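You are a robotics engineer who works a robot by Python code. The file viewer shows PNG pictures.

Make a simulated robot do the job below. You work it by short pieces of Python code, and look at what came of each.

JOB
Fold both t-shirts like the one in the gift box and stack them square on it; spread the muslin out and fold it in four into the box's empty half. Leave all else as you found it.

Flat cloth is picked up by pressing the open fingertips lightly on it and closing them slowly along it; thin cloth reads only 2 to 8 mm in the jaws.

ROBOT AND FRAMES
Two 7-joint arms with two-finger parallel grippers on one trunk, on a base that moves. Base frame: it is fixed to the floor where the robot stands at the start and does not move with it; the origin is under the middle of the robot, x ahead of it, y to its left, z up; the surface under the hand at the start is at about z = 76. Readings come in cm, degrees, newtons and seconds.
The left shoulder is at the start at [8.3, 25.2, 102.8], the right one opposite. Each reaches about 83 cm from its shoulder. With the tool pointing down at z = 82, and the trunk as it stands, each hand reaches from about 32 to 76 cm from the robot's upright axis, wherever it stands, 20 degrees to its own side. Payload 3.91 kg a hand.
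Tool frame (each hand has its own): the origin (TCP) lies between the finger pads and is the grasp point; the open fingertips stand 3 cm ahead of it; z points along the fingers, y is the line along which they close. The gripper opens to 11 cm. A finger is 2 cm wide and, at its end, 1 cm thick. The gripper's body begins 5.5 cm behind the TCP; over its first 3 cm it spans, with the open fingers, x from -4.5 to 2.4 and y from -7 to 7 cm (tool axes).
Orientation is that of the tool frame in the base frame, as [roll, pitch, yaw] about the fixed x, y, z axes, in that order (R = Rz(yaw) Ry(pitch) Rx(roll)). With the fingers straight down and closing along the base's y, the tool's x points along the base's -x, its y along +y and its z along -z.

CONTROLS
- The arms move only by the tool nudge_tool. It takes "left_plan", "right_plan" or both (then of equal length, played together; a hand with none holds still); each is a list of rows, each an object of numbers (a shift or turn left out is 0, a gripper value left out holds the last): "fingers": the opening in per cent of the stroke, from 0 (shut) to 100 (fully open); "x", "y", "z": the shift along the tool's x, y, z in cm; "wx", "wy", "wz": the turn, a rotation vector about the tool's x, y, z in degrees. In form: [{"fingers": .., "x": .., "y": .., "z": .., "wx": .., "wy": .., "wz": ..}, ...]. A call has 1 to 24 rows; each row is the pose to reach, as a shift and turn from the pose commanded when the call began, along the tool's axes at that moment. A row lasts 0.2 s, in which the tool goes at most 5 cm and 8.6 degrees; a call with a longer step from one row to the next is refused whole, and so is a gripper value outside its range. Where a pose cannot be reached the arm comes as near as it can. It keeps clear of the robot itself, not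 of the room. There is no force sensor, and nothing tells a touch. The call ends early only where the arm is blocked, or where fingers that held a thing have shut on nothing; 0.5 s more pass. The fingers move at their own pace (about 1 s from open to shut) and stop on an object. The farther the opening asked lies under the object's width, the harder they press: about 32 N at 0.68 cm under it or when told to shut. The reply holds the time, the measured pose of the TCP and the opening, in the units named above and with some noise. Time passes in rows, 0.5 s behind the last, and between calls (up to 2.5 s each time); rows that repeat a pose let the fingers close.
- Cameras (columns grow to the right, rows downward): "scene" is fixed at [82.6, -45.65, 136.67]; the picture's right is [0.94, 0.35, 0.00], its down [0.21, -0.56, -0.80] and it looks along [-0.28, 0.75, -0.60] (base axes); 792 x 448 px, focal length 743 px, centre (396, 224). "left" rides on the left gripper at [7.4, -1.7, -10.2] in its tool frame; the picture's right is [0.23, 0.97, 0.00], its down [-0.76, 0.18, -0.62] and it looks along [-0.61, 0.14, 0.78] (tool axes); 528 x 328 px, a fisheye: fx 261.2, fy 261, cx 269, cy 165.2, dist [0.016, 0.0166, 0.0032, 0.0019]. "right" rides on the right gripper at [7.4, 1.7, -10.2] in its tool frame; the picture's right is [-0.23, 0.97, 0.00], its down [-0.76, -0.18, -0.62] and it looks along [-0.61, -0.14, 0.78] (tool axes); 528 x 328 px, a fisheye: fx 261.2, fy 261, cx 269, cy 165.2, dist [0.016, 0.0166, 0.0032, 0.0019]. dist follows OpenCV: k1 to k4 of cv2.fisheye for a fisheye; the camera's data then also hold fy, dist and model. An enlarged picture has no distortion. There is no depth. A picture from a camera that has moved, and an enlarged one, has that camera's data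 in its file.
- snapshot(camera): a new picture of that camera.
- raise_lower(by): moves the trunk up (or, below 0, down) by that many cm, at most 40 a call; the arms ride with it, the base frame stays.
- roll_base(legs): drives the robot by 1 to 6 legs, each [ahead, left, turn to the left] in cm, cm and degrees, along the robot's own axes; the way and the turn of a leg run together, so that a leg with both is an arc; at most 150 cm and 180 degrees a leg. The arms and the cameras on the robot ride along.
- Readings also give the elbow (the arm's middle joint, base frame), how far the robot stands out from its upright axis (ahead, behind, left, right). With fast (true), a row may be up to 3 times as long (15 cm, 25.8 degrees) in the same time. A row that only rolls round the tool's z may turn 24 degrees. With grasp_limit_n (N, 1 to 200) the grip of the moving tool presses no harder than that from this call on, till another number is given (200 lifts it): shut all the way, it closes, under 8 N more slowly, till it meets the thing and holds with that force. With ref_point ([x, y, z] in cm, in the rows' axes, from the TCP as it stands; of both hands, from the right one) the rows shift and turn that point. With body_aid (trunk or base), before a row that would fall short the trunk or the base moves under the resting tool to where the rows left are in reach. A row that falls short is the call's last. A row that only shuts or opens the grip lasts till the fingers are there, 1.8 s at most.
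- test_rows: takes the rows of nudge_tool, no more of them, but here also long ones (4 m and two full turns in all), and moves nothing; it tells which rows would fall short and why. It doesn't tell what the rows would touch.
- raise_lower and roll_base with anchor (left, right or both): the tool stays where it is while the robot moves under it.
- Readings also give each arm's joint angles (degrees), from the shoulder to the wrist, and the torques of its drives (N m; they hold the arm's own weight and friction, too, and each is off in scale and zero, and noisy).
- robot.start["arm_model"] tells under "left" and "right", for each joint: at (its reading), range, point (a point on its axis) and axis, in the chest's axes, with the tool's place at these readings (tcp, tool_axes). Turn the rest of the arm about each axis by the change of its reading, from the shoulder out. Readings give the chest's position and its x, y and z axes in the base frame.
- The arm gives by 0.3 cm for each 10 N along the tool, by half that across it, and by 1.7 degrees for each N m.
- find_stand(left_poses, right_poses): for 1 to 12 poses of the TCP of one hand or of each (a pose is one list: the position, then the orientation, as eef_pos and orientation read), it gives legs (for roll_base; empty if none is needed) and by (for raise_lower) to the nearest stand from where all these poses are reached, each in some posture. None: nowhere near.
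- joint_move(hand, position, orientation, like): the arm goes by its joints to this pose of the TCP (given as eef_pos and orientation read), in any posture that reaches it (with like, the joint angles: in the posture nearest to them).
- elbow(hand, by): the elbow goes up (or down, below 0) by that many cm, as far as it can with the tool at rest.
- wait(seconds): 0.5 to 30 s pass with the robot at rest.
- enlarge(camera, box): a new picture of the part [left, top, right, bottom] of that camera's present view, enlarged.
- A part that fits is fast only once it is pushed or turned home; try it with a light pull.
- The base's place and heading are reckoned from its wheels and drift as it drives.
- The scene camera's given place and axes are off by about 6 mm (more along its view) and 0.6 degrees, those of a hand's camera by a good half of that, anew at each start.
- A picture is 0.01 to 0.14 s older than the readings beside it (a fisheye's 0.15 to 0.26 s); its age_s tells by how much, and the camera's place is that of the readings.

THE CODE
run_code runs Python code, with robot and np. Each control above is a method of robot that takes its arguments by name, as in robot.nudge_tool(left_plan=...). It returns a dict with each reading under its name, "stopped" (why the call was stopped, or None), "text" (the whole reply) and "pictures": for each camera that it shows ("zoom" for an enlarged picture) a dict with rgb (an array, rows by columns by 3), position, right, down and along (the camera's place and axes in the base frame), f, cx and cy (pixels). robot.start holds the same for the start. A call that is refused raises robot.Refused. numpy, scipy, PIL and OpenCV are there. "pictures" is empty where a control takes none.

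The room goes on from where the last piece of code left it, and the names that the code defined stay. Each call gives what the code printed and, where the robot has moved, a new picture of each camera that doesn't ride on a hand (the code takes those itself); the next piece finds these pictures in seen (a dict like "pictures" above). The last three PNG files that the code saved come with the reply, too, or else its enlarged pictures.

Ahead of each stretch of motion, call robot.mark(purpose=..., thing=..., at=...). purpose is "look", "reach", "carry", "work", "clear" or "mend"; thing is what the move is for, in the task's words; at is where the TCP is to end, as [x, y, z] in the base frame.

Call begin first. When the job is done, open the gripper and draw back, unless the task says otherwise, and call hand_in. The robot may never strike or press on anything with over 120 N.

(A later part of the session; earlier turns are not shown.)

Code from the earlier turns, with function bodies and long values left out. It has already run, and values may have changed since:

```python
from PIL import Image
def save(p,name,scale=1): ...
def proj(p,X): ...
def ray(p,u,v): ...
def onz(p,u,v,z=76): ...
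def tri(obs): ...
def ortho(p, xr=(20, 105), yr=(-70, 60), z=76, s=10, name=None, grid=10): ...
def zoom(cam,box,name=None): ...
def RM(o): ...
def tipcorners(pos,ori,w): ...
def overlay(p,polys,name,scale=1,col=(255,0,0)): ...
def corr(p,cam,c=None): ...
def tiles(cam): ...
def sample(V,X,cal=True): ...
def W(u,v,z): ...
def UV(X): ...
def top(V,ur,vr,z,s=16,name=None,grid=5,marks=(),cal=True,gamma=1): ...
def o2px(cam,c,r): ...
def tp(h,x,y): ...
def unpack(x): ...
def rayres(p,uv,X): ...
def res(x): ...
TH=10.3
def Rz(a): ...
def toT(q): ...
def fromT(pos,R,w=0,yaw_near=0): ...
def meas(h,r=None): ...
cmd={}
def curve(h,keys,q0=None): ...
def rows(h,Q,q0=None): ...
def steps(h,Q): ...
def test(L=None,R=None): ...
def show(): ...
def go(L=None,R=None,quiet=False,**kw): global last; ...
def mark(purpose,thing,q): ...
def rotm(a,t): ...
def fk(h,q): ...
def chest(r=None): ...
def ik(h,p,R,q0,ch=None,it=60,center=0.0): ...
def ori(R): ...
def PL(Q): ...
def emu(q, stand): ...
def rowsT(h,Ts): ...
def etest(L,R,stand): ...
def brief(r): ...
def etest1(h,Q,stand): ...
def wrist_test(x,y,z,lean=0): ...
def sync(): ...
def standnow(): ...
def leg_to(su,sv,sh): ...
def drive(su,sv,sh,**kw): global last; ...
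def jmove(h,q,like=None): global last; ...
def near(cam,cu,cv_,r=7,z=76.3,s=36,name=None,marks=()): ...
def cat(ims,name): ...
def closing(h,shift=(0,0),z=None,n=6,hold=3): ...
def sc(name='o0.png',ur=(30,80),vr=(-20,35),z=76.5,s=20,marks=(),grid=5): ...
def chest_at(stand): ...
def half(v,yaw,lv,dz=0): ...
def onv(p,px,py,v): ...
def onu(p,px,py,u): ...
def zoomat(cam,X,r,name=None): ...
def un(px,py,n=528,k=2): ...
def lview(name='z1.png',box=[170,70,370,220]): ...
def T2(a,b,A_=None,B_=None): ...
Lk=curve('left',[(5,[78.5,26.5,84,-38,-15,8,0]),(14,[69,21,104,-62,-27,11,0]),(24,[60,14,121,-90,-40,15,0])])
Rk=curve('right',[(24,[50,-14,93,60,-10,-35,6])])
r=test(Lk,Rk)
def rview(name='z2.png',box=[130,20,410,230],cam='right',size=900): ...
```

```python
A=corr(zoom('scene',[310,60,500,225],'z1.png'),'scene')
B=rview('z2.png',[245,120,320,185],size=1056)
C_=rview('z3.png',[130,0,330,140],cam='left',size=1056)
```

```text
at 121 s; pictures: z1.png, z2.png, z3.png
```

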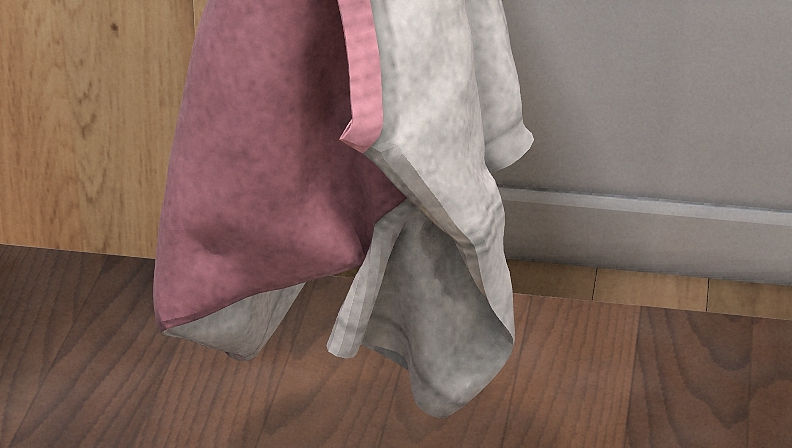

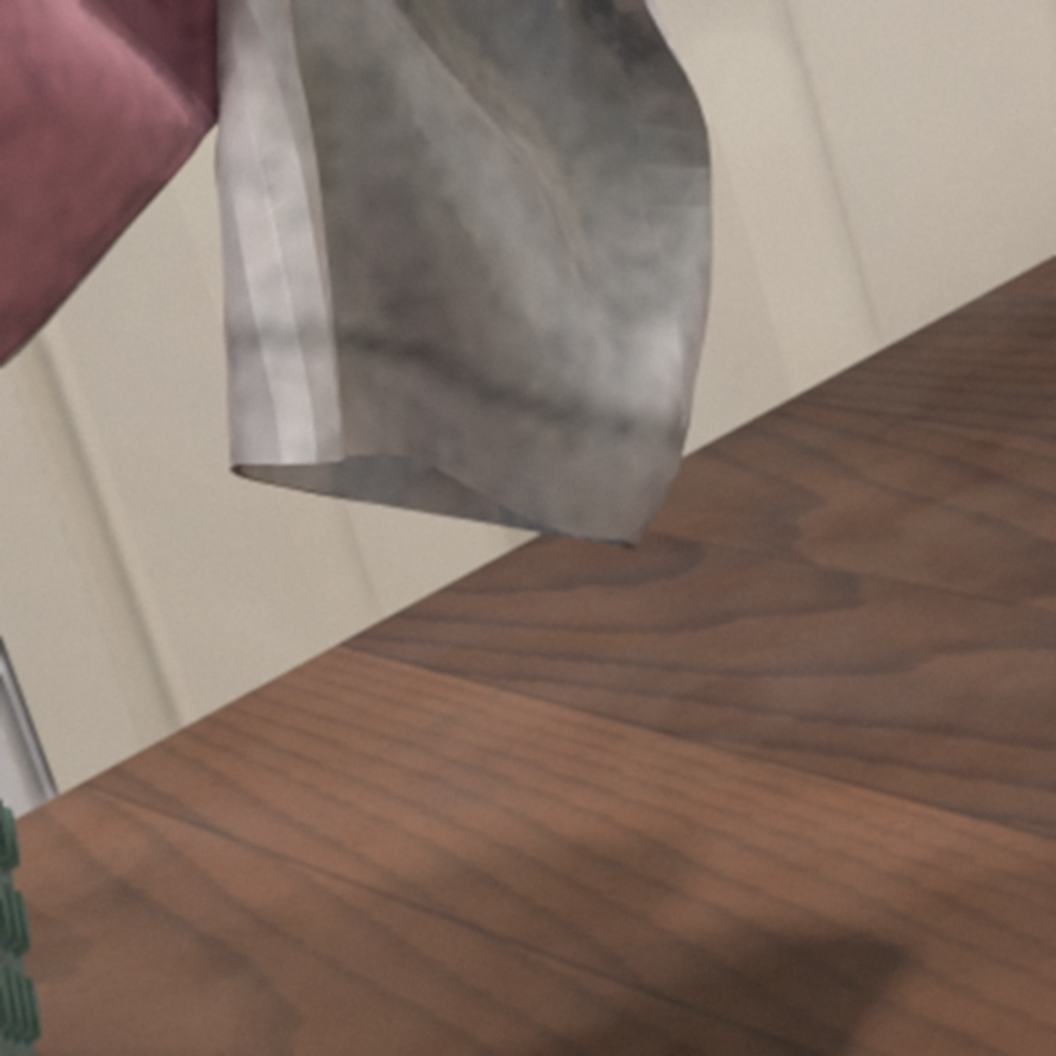

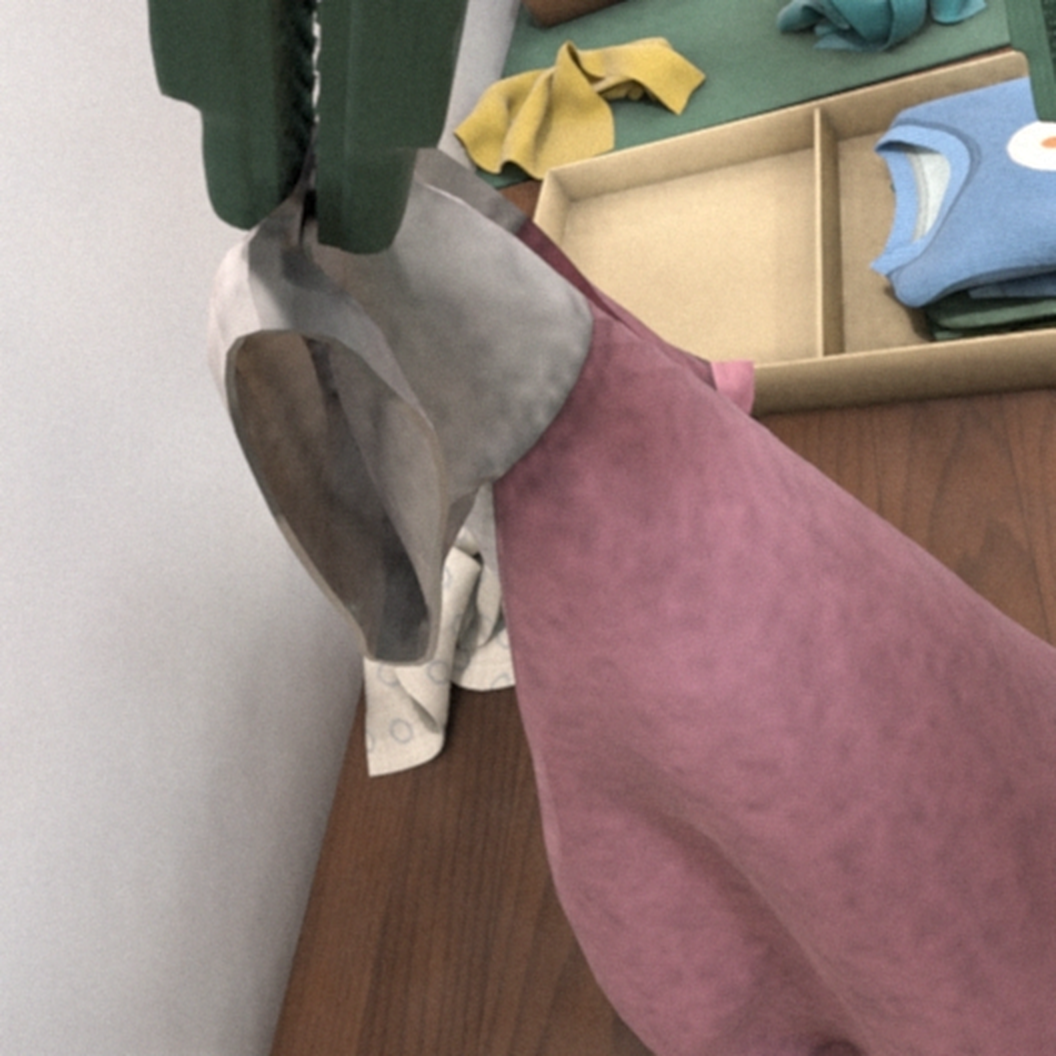

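```python
print('underarm',T2((331,352),un(232,468)))
print('top corner',T2((435,417),un(635,546)))
def epi(a,poly,A_=None,B_=None):
    best=None
    P=np.array(poly,float)
    for i in range(len(P)-1):
        for t in np.linspace(0,1,25):
            X,e=T2(a,P[i]*(1-t)+P[i+1]*t,A_,B_)
            if best is None or e[0]<best[1]: best=(X,e[0])
    return best
edge=[un(*p) for p in [(635,546),(682,460),(710,280),(708,130),(680,60),(645,0)]]
for a in [(480,392),(513,350),(500,315),(480,285),(465,255)]: print(a,epi(a,edge))
for a in [(440,225),(405,190),(345,140)]: print(a,onv(A,*a,8),onv(A,*a,5))
```

```text
underarm (array([59.53,  9.5 , 87.74]), array([0.22, 0.22]))
top corner (array([64.1 ,  9.49, 84.7 ]), array([0.01, 0.01]))
(480, 392) (array([65.92, 10.14, 85.78]), np.float64(0.01))
(513, 350) (array([67.2 , 10.42, 87.89]), np.float64(0.01))
(500, 315) (array([66.67,  9.4 , 90.28]), np.float64(0.0))
(480, 285) (array([65.99,  9.08, 91.36]), np.float64(0.43))
(465, 255) (array([65.55,  9.09, 91.97]), np.float64(1.1))
(440, 225) [64.28  8.   95.11] [64.67  5.   96.93]
(405, 190) [62.88  8.   96.53] [63.33  5.   98.29]
(345, 140) [60.52  8.   98.49] [ 61.08   5.   100.16]
at 121 s; pictures: none, as the robot has not moved
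```

```python
def lean(az,tilt): return [tilt*np.cos(np.radians(az)),tilt*np.sin(np.radians(az))]
def back(q,d):
    p,R_=toT(q); q=np.array(q,float); q[:3]-=d*(Rz(-TH)@R_[:,2]); return q
gR=np.array([66.0,12.0,88.6,105,*lean(-75,68),5])
pre=back(gR,7.5); print(pre)
mark('reach','pink t-shirt, other sleeve',gR)
Rk=curve('right',[(14,pre)]); print(steps('right',Rk)); r=test(None,np.vstack([Rk,gR]))
if 'every row' in r['text']: go(None,Rk)
A=corr(zoom('scene',[310,60,560,260],'z1.png'),'scene'); B=rview('z2.png',[190,70,350,210],size=1056)
```

```text
[ 67.8    5.28  91.41 105.    17.6  -65.68   5.  ]
(np.float64(2.8278580928973827), np.float64(5.58532720115258))
every row is in reach
left at [ 59.95  14.02 121.04 -89.91 -39.79  14.84   0.35] err [-0.05  0.02  0.04  0.09  0.21 -0.16]
    q [150.8, 33.4, -82.9, 110.2, 88.5, -81.3, -9.3] tau [14.46, 0.36, 6.21, -3.54, -0.42, 0.12, -0.17] elbow [ 39.45  48.12 128.81]
right at [ 67.79   5.24  91.47 105.03  17.59 -65.69   5.08] err [-0.01 -0.04  0.06  0.03 -0.01 -0.  ]
    q [98.4, 24.0, -75.2, 58.5, 139.5, -71.5, -86.5] tau [21.69, 0.93, 7.86, 2.19, 0.71, 0.09, 0.09] elbow [ 45.97 -28.88 102.68]
t 124.5 chest [12.27, 9.14, 113.39] base [7.76, 8.18, 10.9]
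at 124 s; pictures: scene, z1.png, z2.png
```

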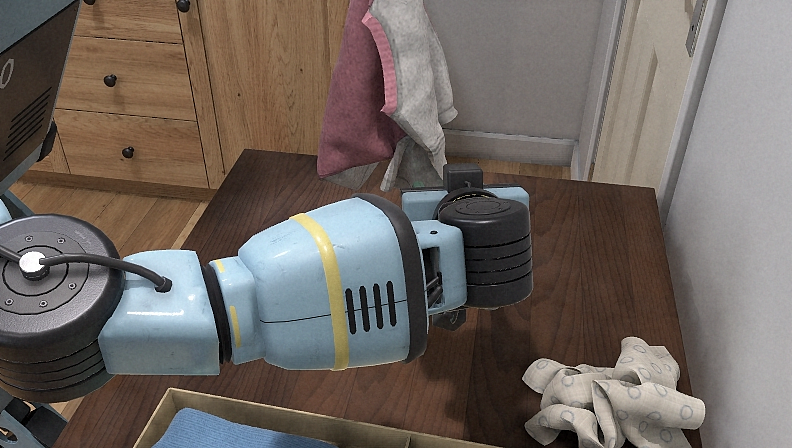

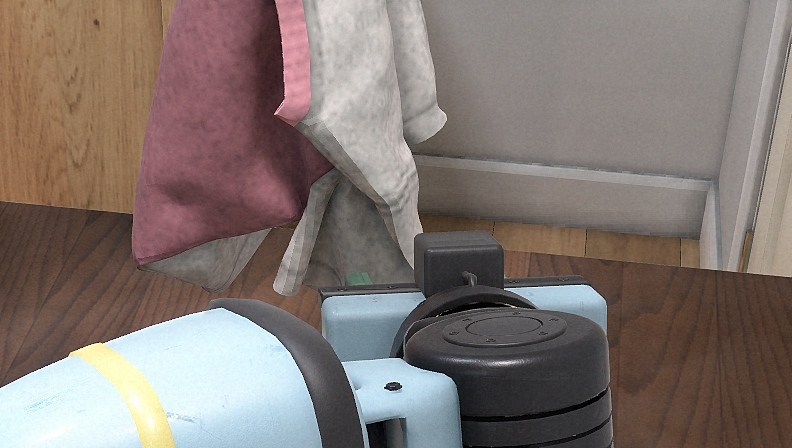

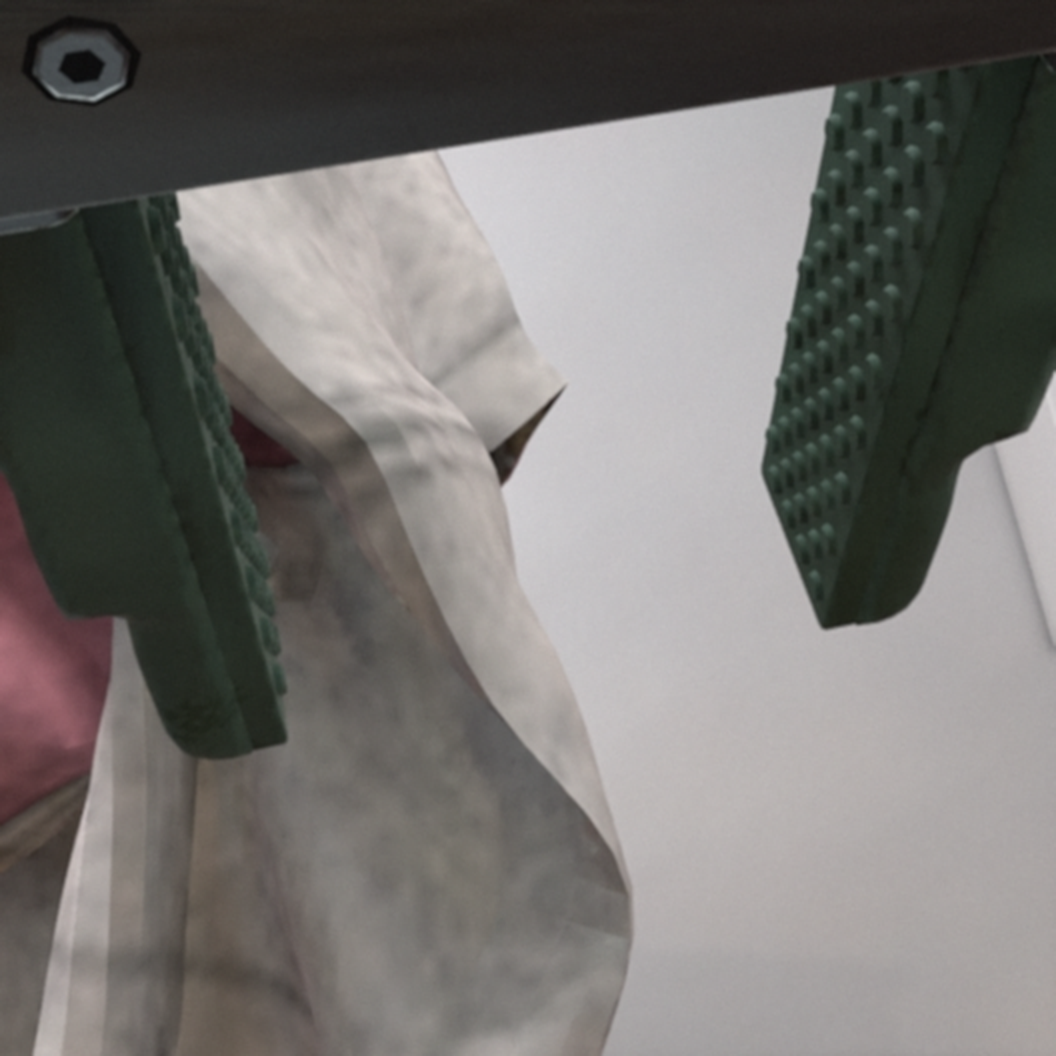

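```python
A=corr(zoom('scene',[310,60,500,225]),'scene')
edge=[un(*p) for p in [(605,1050),(632,920),(615,850),(545,770),(480,680),(430,580),(375,460),(330,405),(200,265)]]
for a in [(513,350),(500,315),(480,285),(465,255),(445,228),(405,190)]: print(a,epi(a,edge))
overlay(B,tipcorners(toT(gR)[0],ori(toT(gR)[1]),5),'z1.png',2)
```

```text
(513, 350) (array([67.19, 10.58, 87.8 ]), np.float64(0.0))
(500, 315) (array([66.16, 14.92, 86.61]), np.float64(0.0))
(480, 285) (array([66.15,  6.15, 93.72]), np.float64(0.0))
(465, 255) (array([65.49,  6.49, 94.8 ]), np.float64(0.01))
(445, 228) (array([64.73,  6.19, 96.11]), np.float64(0.02))
(405, 190) (array([63.52,  7.93, 96.78]), np.float64(0.63))
at 124 s; pictures: z1.png
```

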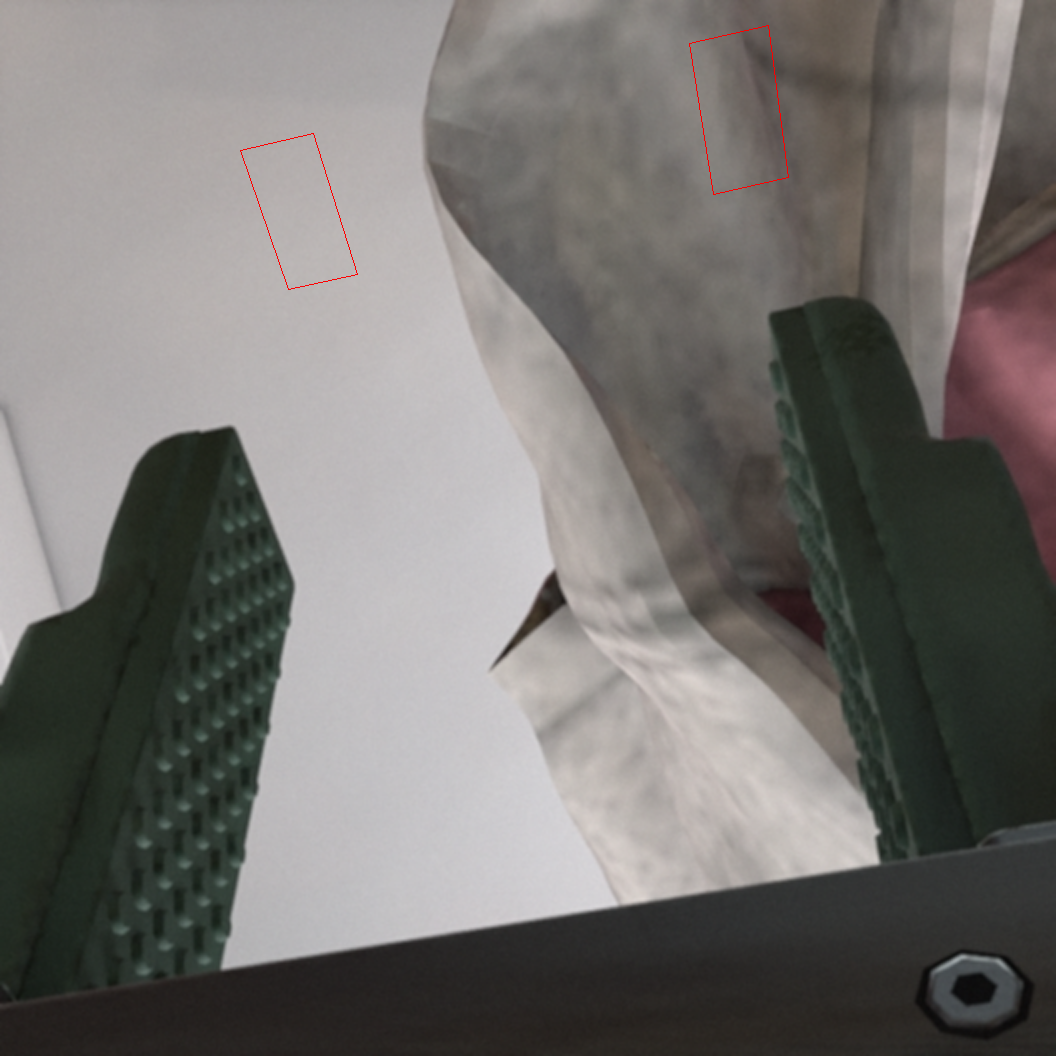

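```python
gR[:3]=[66.1,11.9,89.2]
q2=gR.copy(); q2[6]=1.5; q3=gR.copy(); q3[6]=0
go(None,[(7,gR),(10,q2)],quiet=True) if False else None
Q=np.vstack([curve('right',[(7,gR),(11,q2)]),q3,q3,q3])
go(None,Q)
B=rview('z2.png',[190,70,350,210],size=1056)
```

```text
left at [ 59.97  14.03 121.04 -89.91 -39.79  14.84   0.35] err [-0.03  0.03  0.04  0.09  0.21 -0.16]
    q [150.9, 33.4, -82.8, 110.2, 88.6, -81.3, -9.3] tau [14.68, -0.65, 6.59, -3.58, -0.35, 0.12, -0.13] elbow [ 39.45  48.12 128.81]
right at [ 66.1   11.92  89.18 104.9   17.46 -65.62   0.24] err [ 0.    0.02 -0.02 -0.1  -0.14  0.07]
    q [96.6, 18.2, -77.3, 59.8, 137.7, -63.9, -84.9] tau [21.39, -0.19, 7.1, 1.6, 0.75, -0.03, 0.07] elbow [ 46.47 -25.63 101.3 ]
t 128.3 chest [12.29, 9.15, 113.35] base [7.76, 8.18, 10.9]
at 128 s; pictures: scene, z2.png
```

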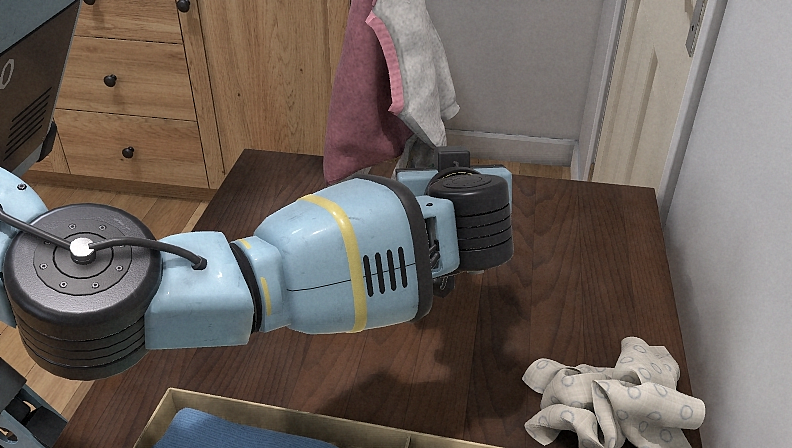

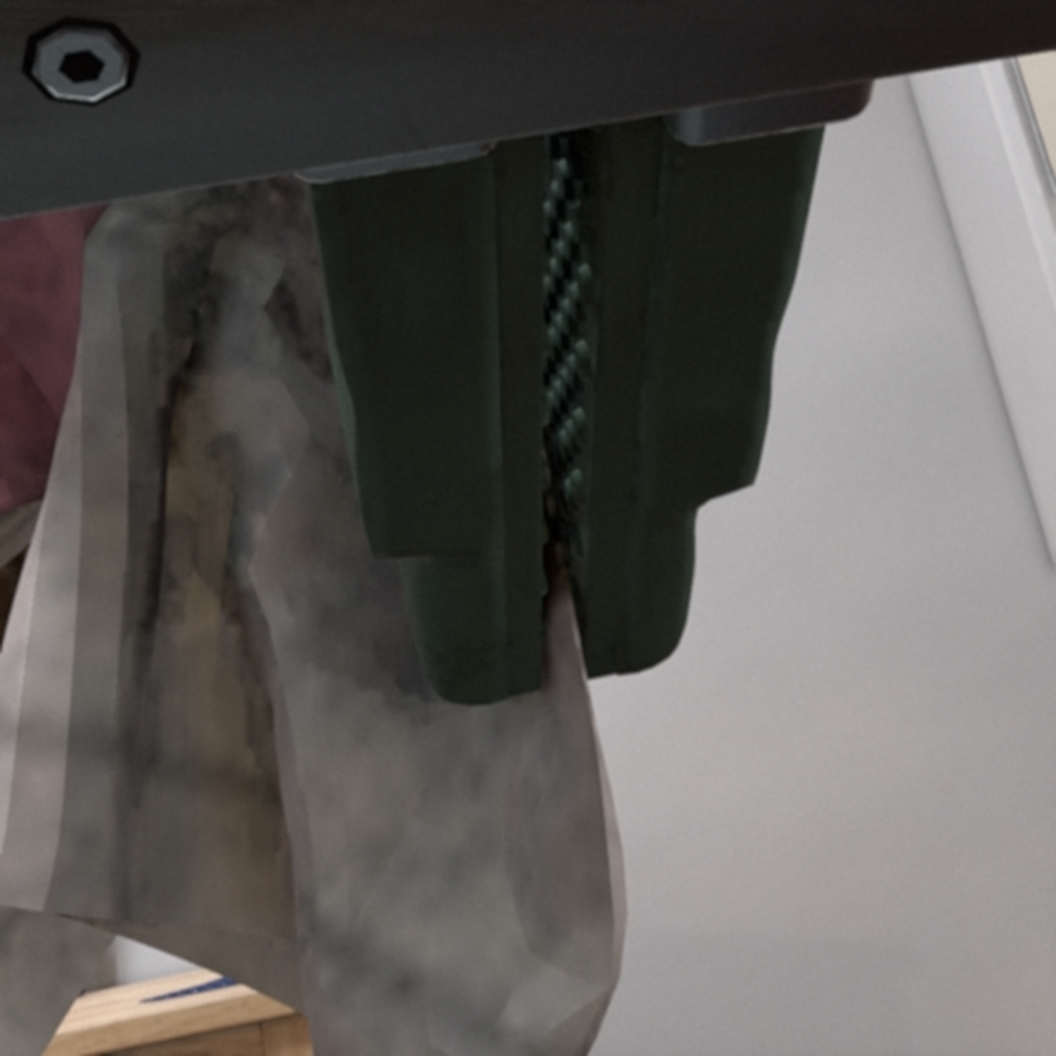

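```python
def pair(n,l1,r1,dist_mid=None):
    # both hands to l1, r1, keeping their distance interpolated
    l0,r0=cmd['left'].copy(),cmd['right'].copy(); l1=np.array(l1,float); r1=np.array(r1,float)
    s=np.linspace(0,1,n+1)[1:]; s=s*s*(3-2*s)
    d0=r0[:3]-l0[:3]; d1=r1[:3]-l1[:3]; L_=[];R_=[]
    for t in s:
        l=l0+(l1-l0)*t; r=r0+(r1-r0)*t; m=(l[:3]+r[:3])/2; d=r[:3]-l[:3]
        D_=np.linalg.norm(d0)*(1-t)+np.linalg.norm(d1)*t-(dist_mid or 0)*4*t*(1-t)
        d*=D_/np.linalg.norm(d); l[:3]=m-d/2; r[:3]=m+d/2; L_.append(l);R_.append(r)
    return np.array(L_),np.array(R_)
mark('work','pink t-shirt, spread',[65,-6.5,110,90,-10,-5])
Lk,Rk=pair(22,[65,23.8,110,-90,-12,28,0],[65,-6.7,110,90,-12,-5,0],1.5)
print(steps('left',Lk),steps('right',Rk)); r=test(Lk,Rk)
if 'every row' in r['text']: go(Lk,Rk)
zoom('scene',[250,0,620,280],'z1.png'); rview(box=[100,0,430,220]); rview('z3.png',box=[100,0,430,220],cam='left');
```

```text
(np.float64(1.535497497862697), np.float64(2.0744675611246346)) (np.float64(2.333468286169988), np.float64(4.582880178455941))
every row is in reach
left at [ 64.96  23.81 110.01 -89.98 -11.97  27.92   0.35] err [-0.04  0.01  0.01  0.02  0.03 -0.08]
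    q [131.1, 45.8, -80.4, 93.3, 109.7, -79.3, -40.0] tau [17.74, -1.84, 7.48, -0.18, 0.33, 0.22, -0.08] elbow [ 39.41  54.13 118.8 ]
right at [ 65.02  -6.67 110.02  89.97 -11.87  -5.13   0.24] err [ 0.02  0.03  0.02 -0.03  0.13 -0.13]
    q [147.3, 31.7, -99.4, 90.0, 107.6, -85.8, -31.9] tau [18.21, -1.22, 7.78, -3.71, -0.19, 0.06, -0.01] elbow [ 42.17 -33.06 126.69]
t 133.4 chest [12.27, 9.14, 113.41] base [7.76, 8.18, 10.9]
at 134 s; pictures: scene, z1.png, z2.png, z3.png
```

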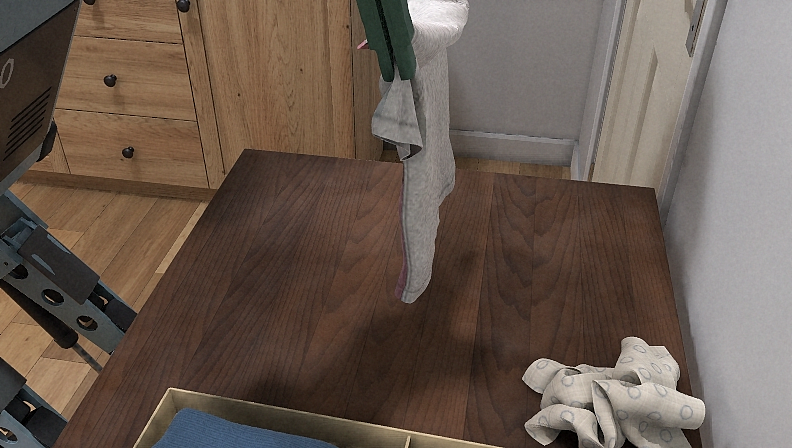

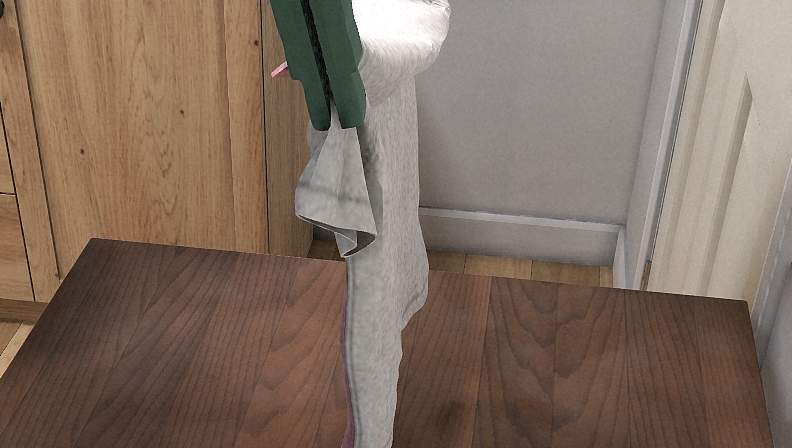

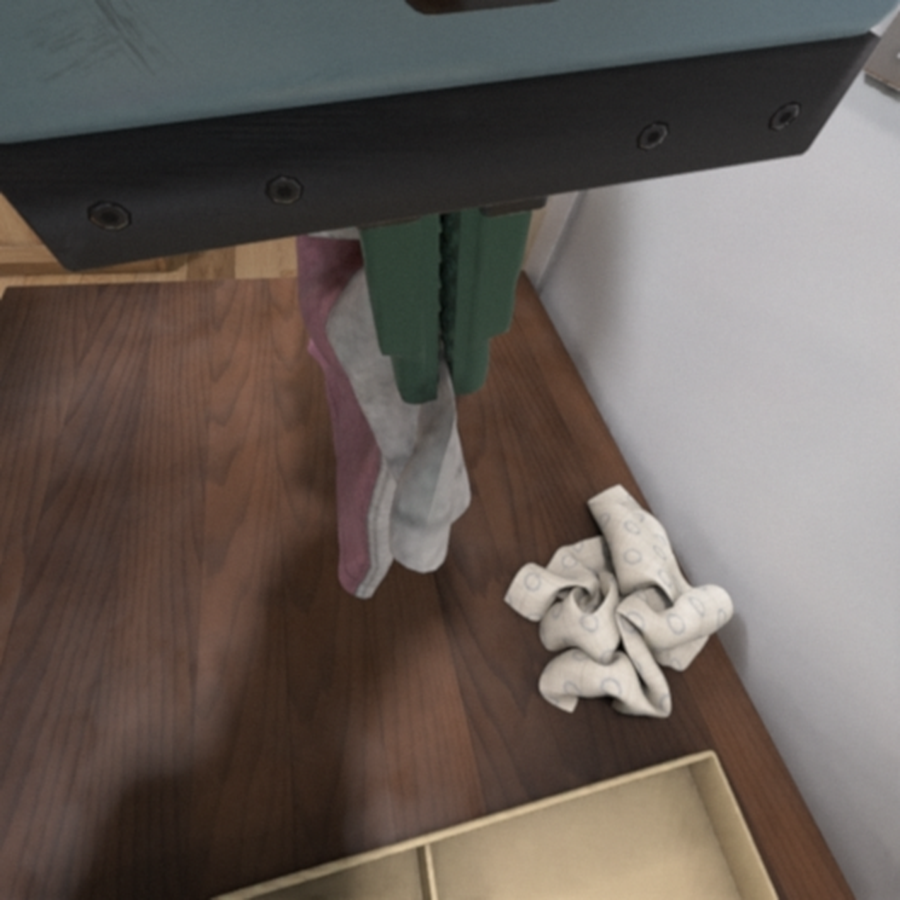

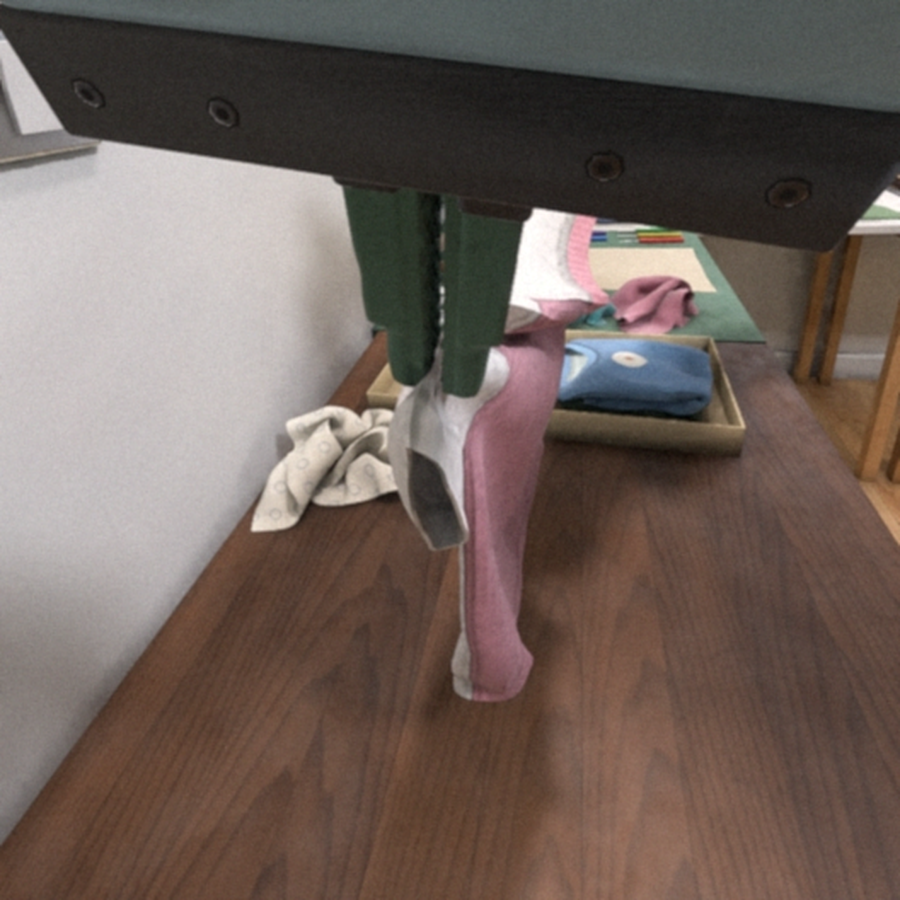

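```python
mark('work','pink t-shirt, lay flat',[43,-6.7,83,90,0,-5])
def lay(v,yaw,lv): return [(5,[74.5,v,108.5,yaw,-24,lv,0]),(9,[70,v,103.8,yaw,-20,lv,0]),(14,[61,v,96.5,yaw,-12,lv,0]),(19,[51,v,88.5,yaw,-4,lv,0]),(24,[43.5,v,83.5,yaw,0,lv,0])]
Lk=curve('left',lay(23.8,-90,25)); Rk=curve('right',lay(-6.7,90,-5))
print(steps('left',Lk),steps('right',Rk)); r=test(Lk,Rk)
if 'every row' in r['text']: go(Lk,Rk)
sc(ur=(28,82)); rview(box=[100,0,430,220]); rview('z3.png',box=[100,0,430,220],cam='left');
```

```text
(np.float64(2.664470099833156), np.float64(3.619478584767688)) (np.float64(2.663221964165861), np.float64(3.5508766166463155))
every row is in reach
left at [ 43.48  23.89  83.51 -89.86  -0.25  25.2    0.35] err [-0.02  0.09  0.01  0.14 -0.25  0.2 ]
    q [107.6, 64.8, -98.7, 135.9, 82.6, -57.0, -21.0] tau [11.19, 0.77, 5.86, 2.24, 0.47, 0.06, -0.15] elbow [ 31.34  61.08 109.09]
right at [43.5  -6.67 83.48 90.    0.1  -4.9   0.24] err [-0.    0.03 -0.02  0.    0.1   0.1 ]
    q [128.8, 39.9, -117.4, 134.6, 81.4, -64.8, 5.0] tau [14.83, -0.95, 6.95, 0.38, 0.1, 0.0, 0.03] elbow [ 43.02 -37.39 116.49]
t 139.1 chest [12.26, 9.17, 113.5] base [7.76, 8.18, 10.9]
at 140 s; pictures: scene, o0.png, z2.png, z3.png
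```

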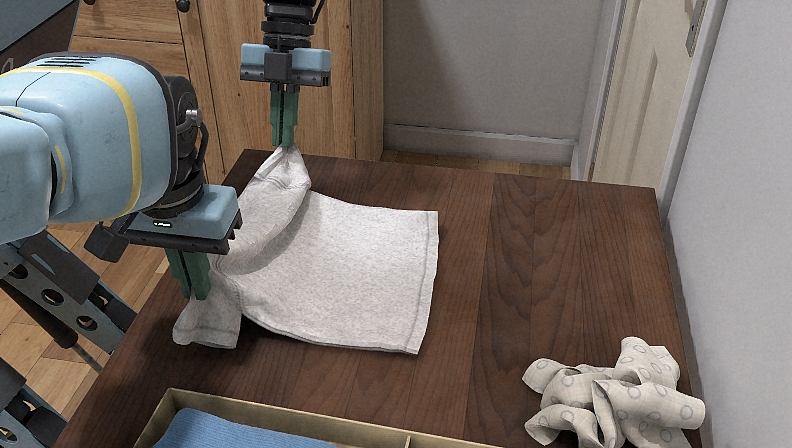

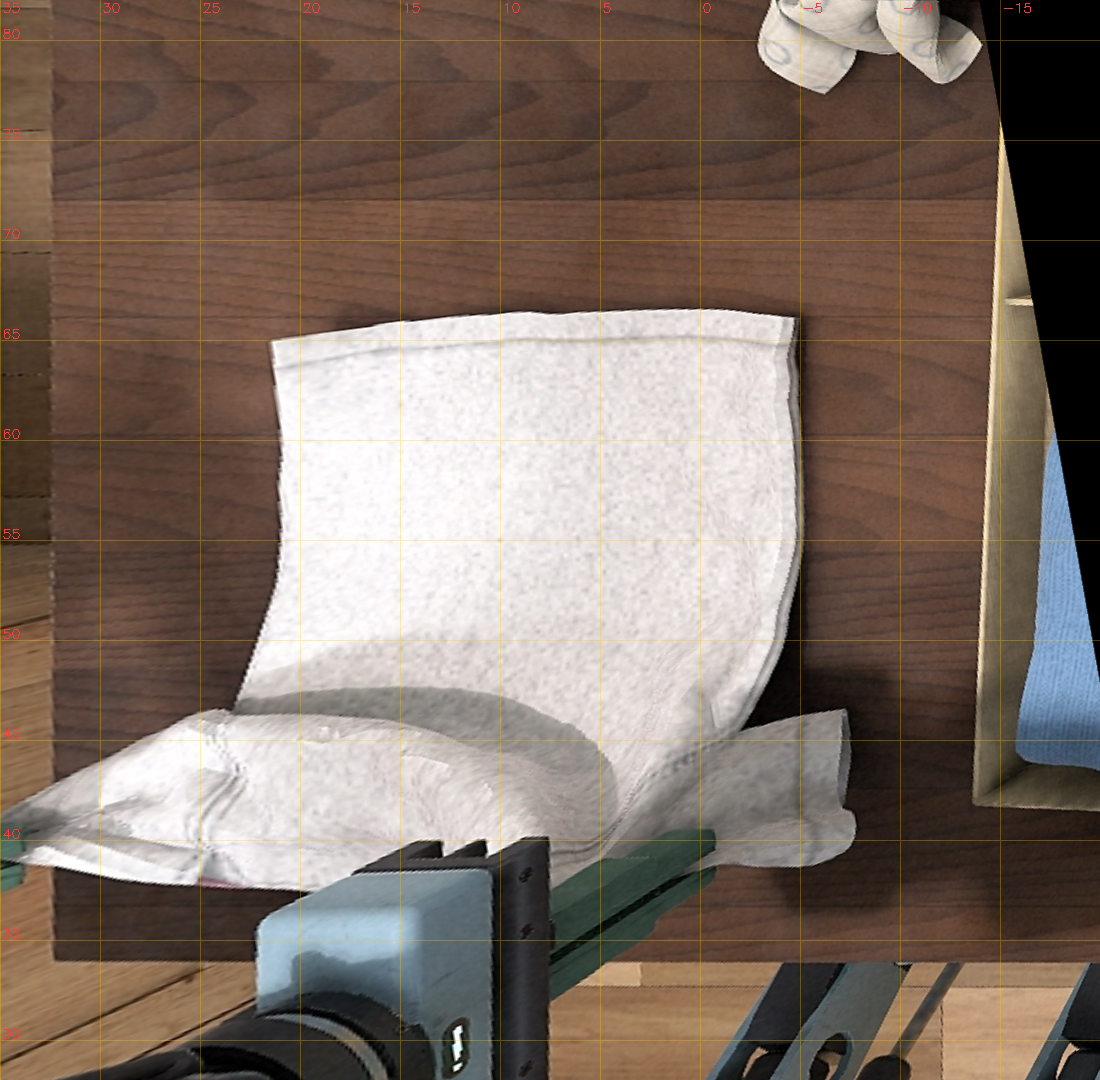

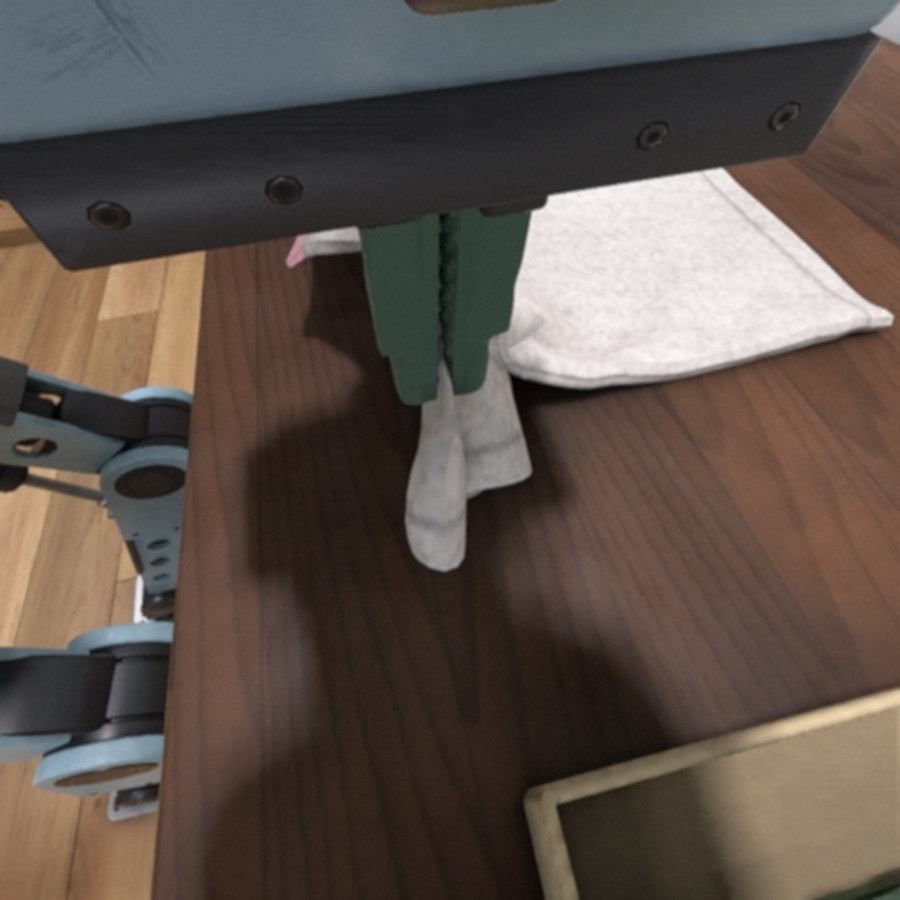

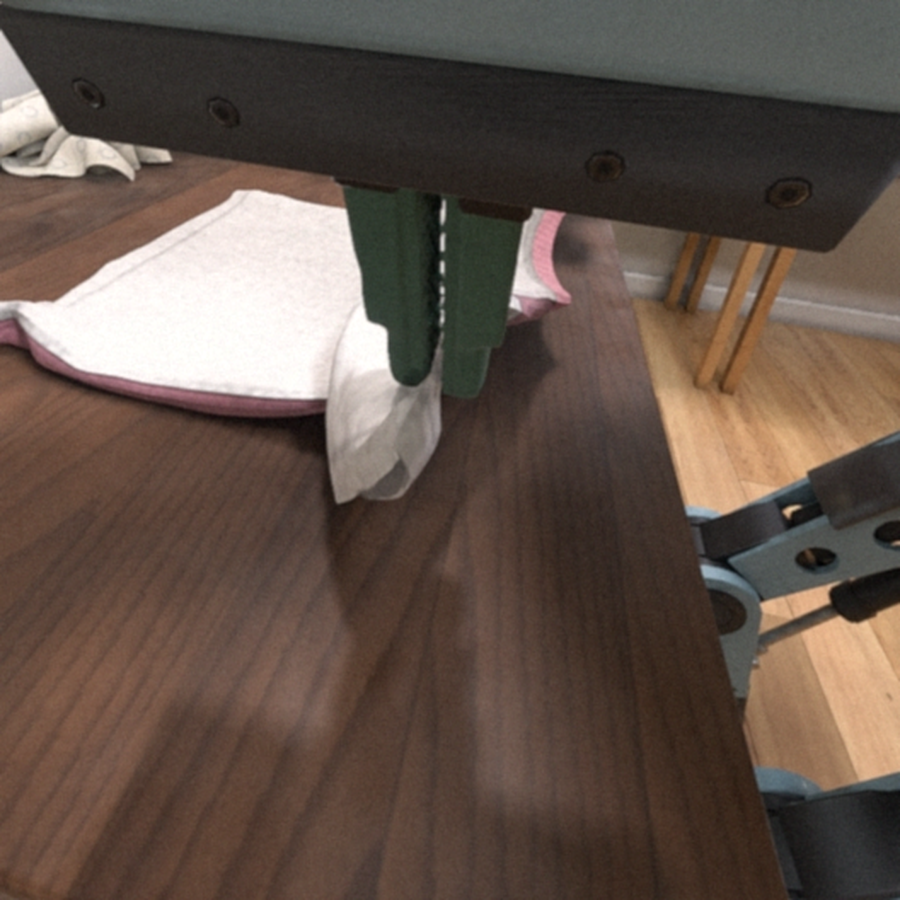

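```python
Lk=curve('left',[(5,[41.3,24.4,80.8,-90,-4,22,0]),(10,[39.6,24.4,77.8,-90,-6,18,0])]); Rk=curve('right',[(5,[41.3,-7.3,80.6,90,-4,-6,0]),(10,[39.6,-7.3,77.5,90,-6,-6,0])])
r=test(Lk,Rk)
if 'every row' in r['text']: go(Lk,Rk)
sc(ur=(28,72)); rview(box=[100,0,430,220]); rview('z3.png',box=[100,0,430,220],cam='left');
```

```text
every row is in reach
left at [ 39.52  24.4   77.83 -89.95  -5.82  17.93   0.35] err [-0.08  0.    0.03  0.05  0.18 -0.07]
    q [100.2, 62.8, -105.6, 143.1, 55.2, -60.2, -4.5] tau [9.83, 1.8, 4.9, 3.71, 0.25, -0.03, -0.17] elbow [ 31.53  60.52 106.21]
right at [39.6  -7.32 77.47 90.3  -5.85 -5.84  0.24] err [ 0.   -0.02 -0.03  0.3   0.15  0.16]
    q [119.4, 39.5, -124.3, 141.8, 55.2, -65.5, 20.4] tau [13.02, 0.37, 5.62, 1.91, -0.15, 0.0, 0.07] elbow [ 43.35 -37.24 111.41]
t 141.9 chest [12.29, 9.16, 113.34] base [7.76, 8.18, 10.9]
at 142 s; pictures: scene, o0.png, z2.png, z3.png
```

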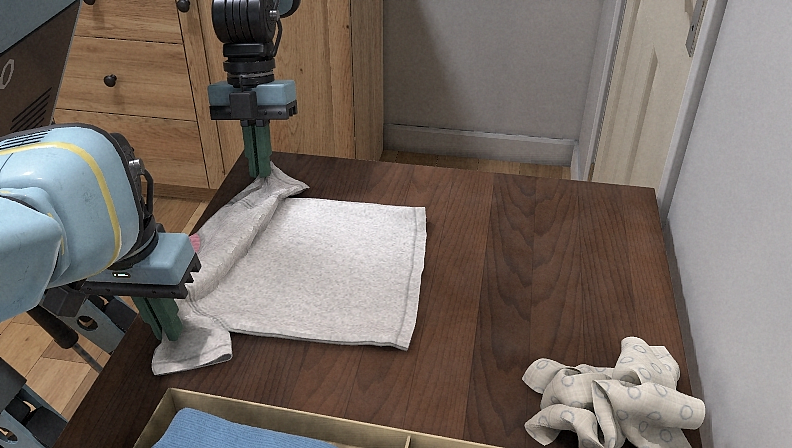

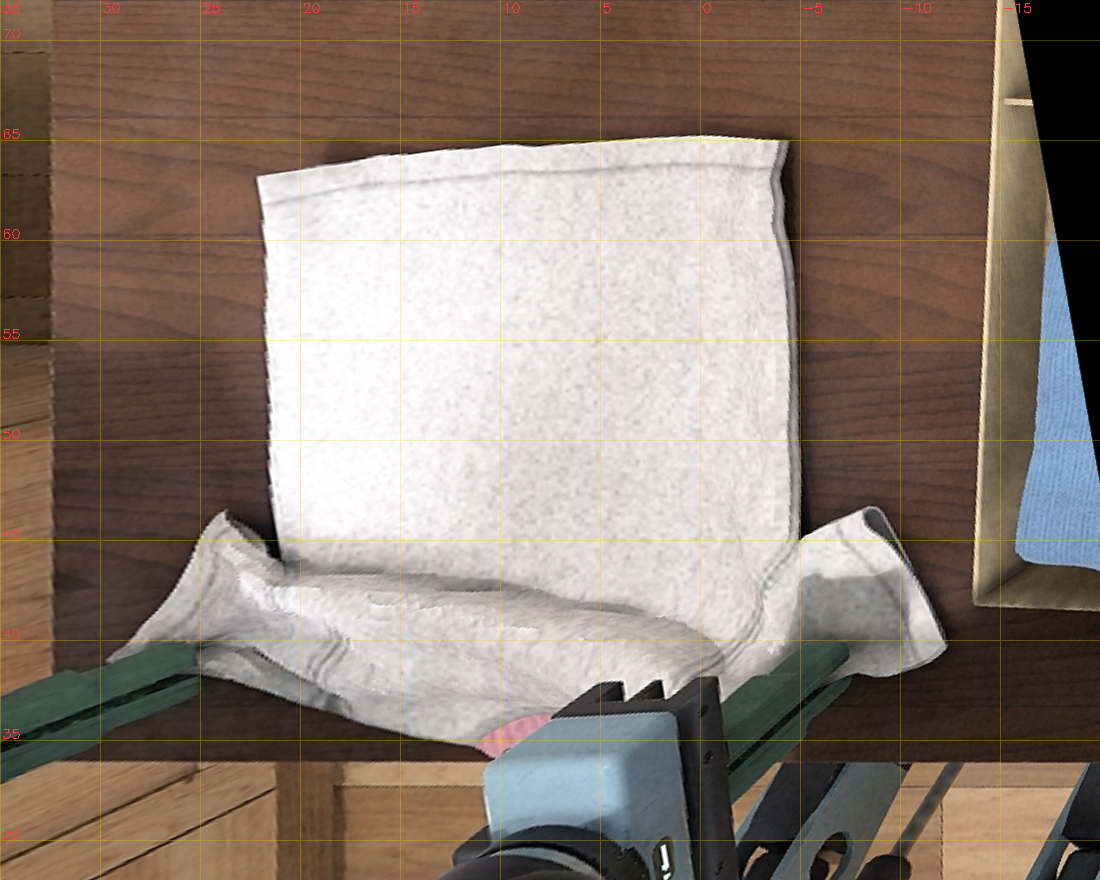

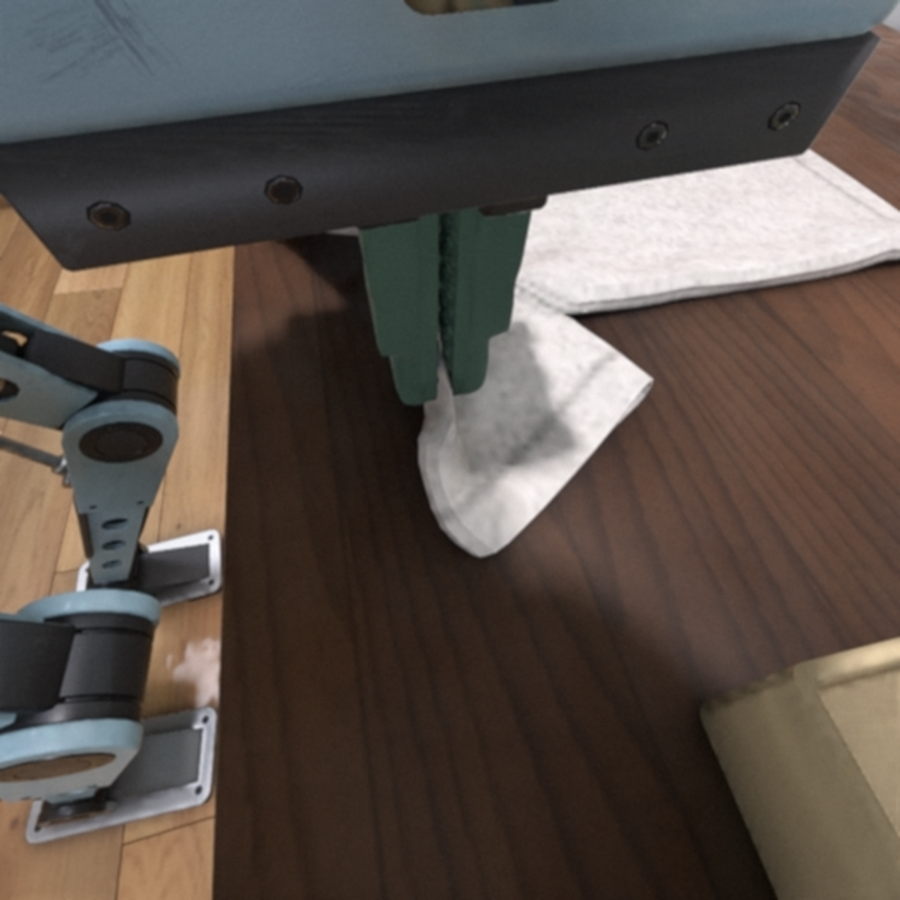

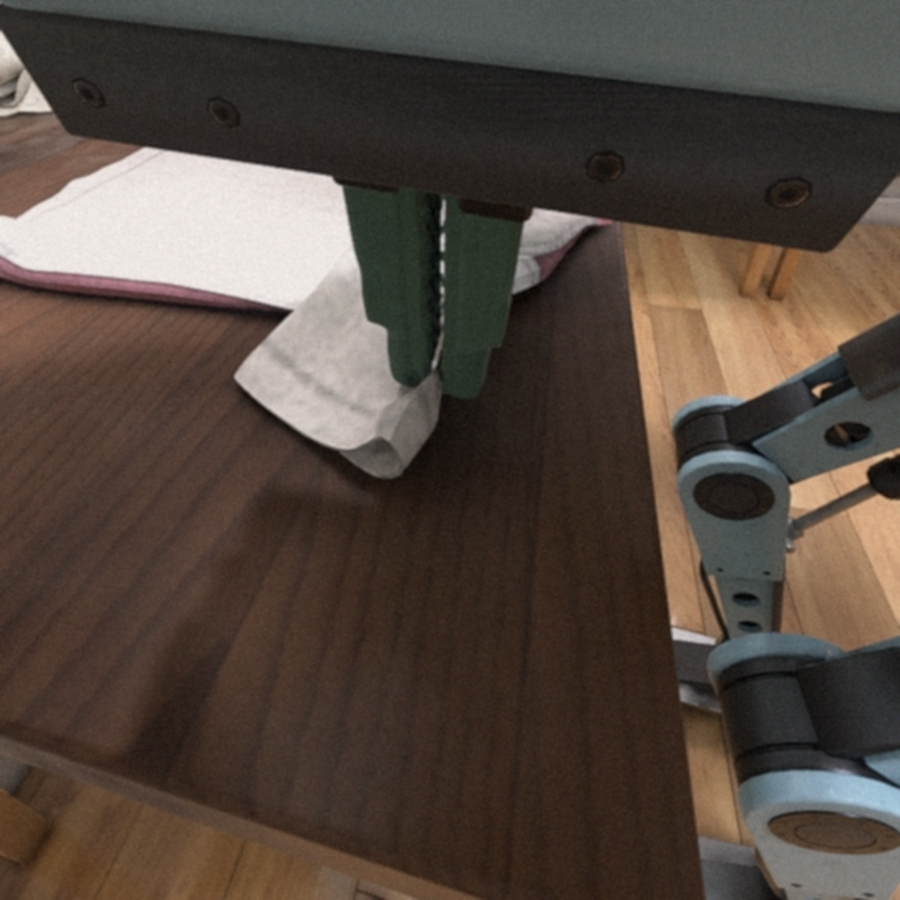

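```python
mark('clear','pink t-shirt, sleeves',[37,-7.3,80,90,0,0])
go([(2,[39.5,24.4,77.8,-90,-5,18,1.6]),(6,[37.3,24.6,77.8,-90,0,14,1.8]),(10,[37,23,83,-84,0,8,2.5])],
   [(2,[39.5,-7.3,77.5,90,-5,-6,1.6]),(6,[37.0,-7.5,77.5,90,0,-5,1.8]),(10,[38,-7,83,90,0,-3,2.5])],quiet=True)
mark('reach','pink t-shirt, collar and hem',[64,9,81,90,0,0])
Lk=curve('left',[(16,[36.5,10,83,0,0,0,9])]); Rk=curve('right',[(8,[51,-4,86,90,0,0,3.4]),(16,[64,9,81,90,0,0,3.4])])
print(steps('left',Lk)); r=test(Lk,Rk)
if 'every row' in r['text']: go(Lk,Rk)
sc(ur=(28,72)); Va={c:tiles(c) for c in ['left','right']}
top(Va['left'],(28,52),(-15,32),76.6,s=24,name='o1.png'); cat([near('right',64,9,z=76.5)],'o2.png')
```

```text
(np.float64(1.2522601471802035), np.float64(7.869377331525492))
every row is in reach
left at [35.6  11.58 79.36 -5.25 -0.73  5.19  9.04] err [-0.9   1.58 -3.64 -5.25 -0.73  5.19]
    q [90.5, 24.2, -91.6, 136.3, 60.8, -94.3, 104.1] tau [12.05, 0.23, 5.29, 4.09, 0.22, -0.04, -0.18] elbow [43.05 43.31 97.8 ]
right at [63.11  8.62 76.83 90.2  -0.09 -1.5   3.24] err [-0.89 -0.38 -4.17  0.2  -0.09 -1.5 ]
    q [114.9, 3.5, -111.2, 70.1, 95.2, -67.5, -23.5] tau [20.69, -0.02, 7.2, -1.22, -0.09, 0.01, 0.07] elbow [ 49.12 -17.24 109.6 ]
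t 147.5 chest [12.28, 9.15, 113.37] base [7.76, 8.18, 10.9]
at 148 s; pictures: scene, o0.png, o1.png, o2.png
```

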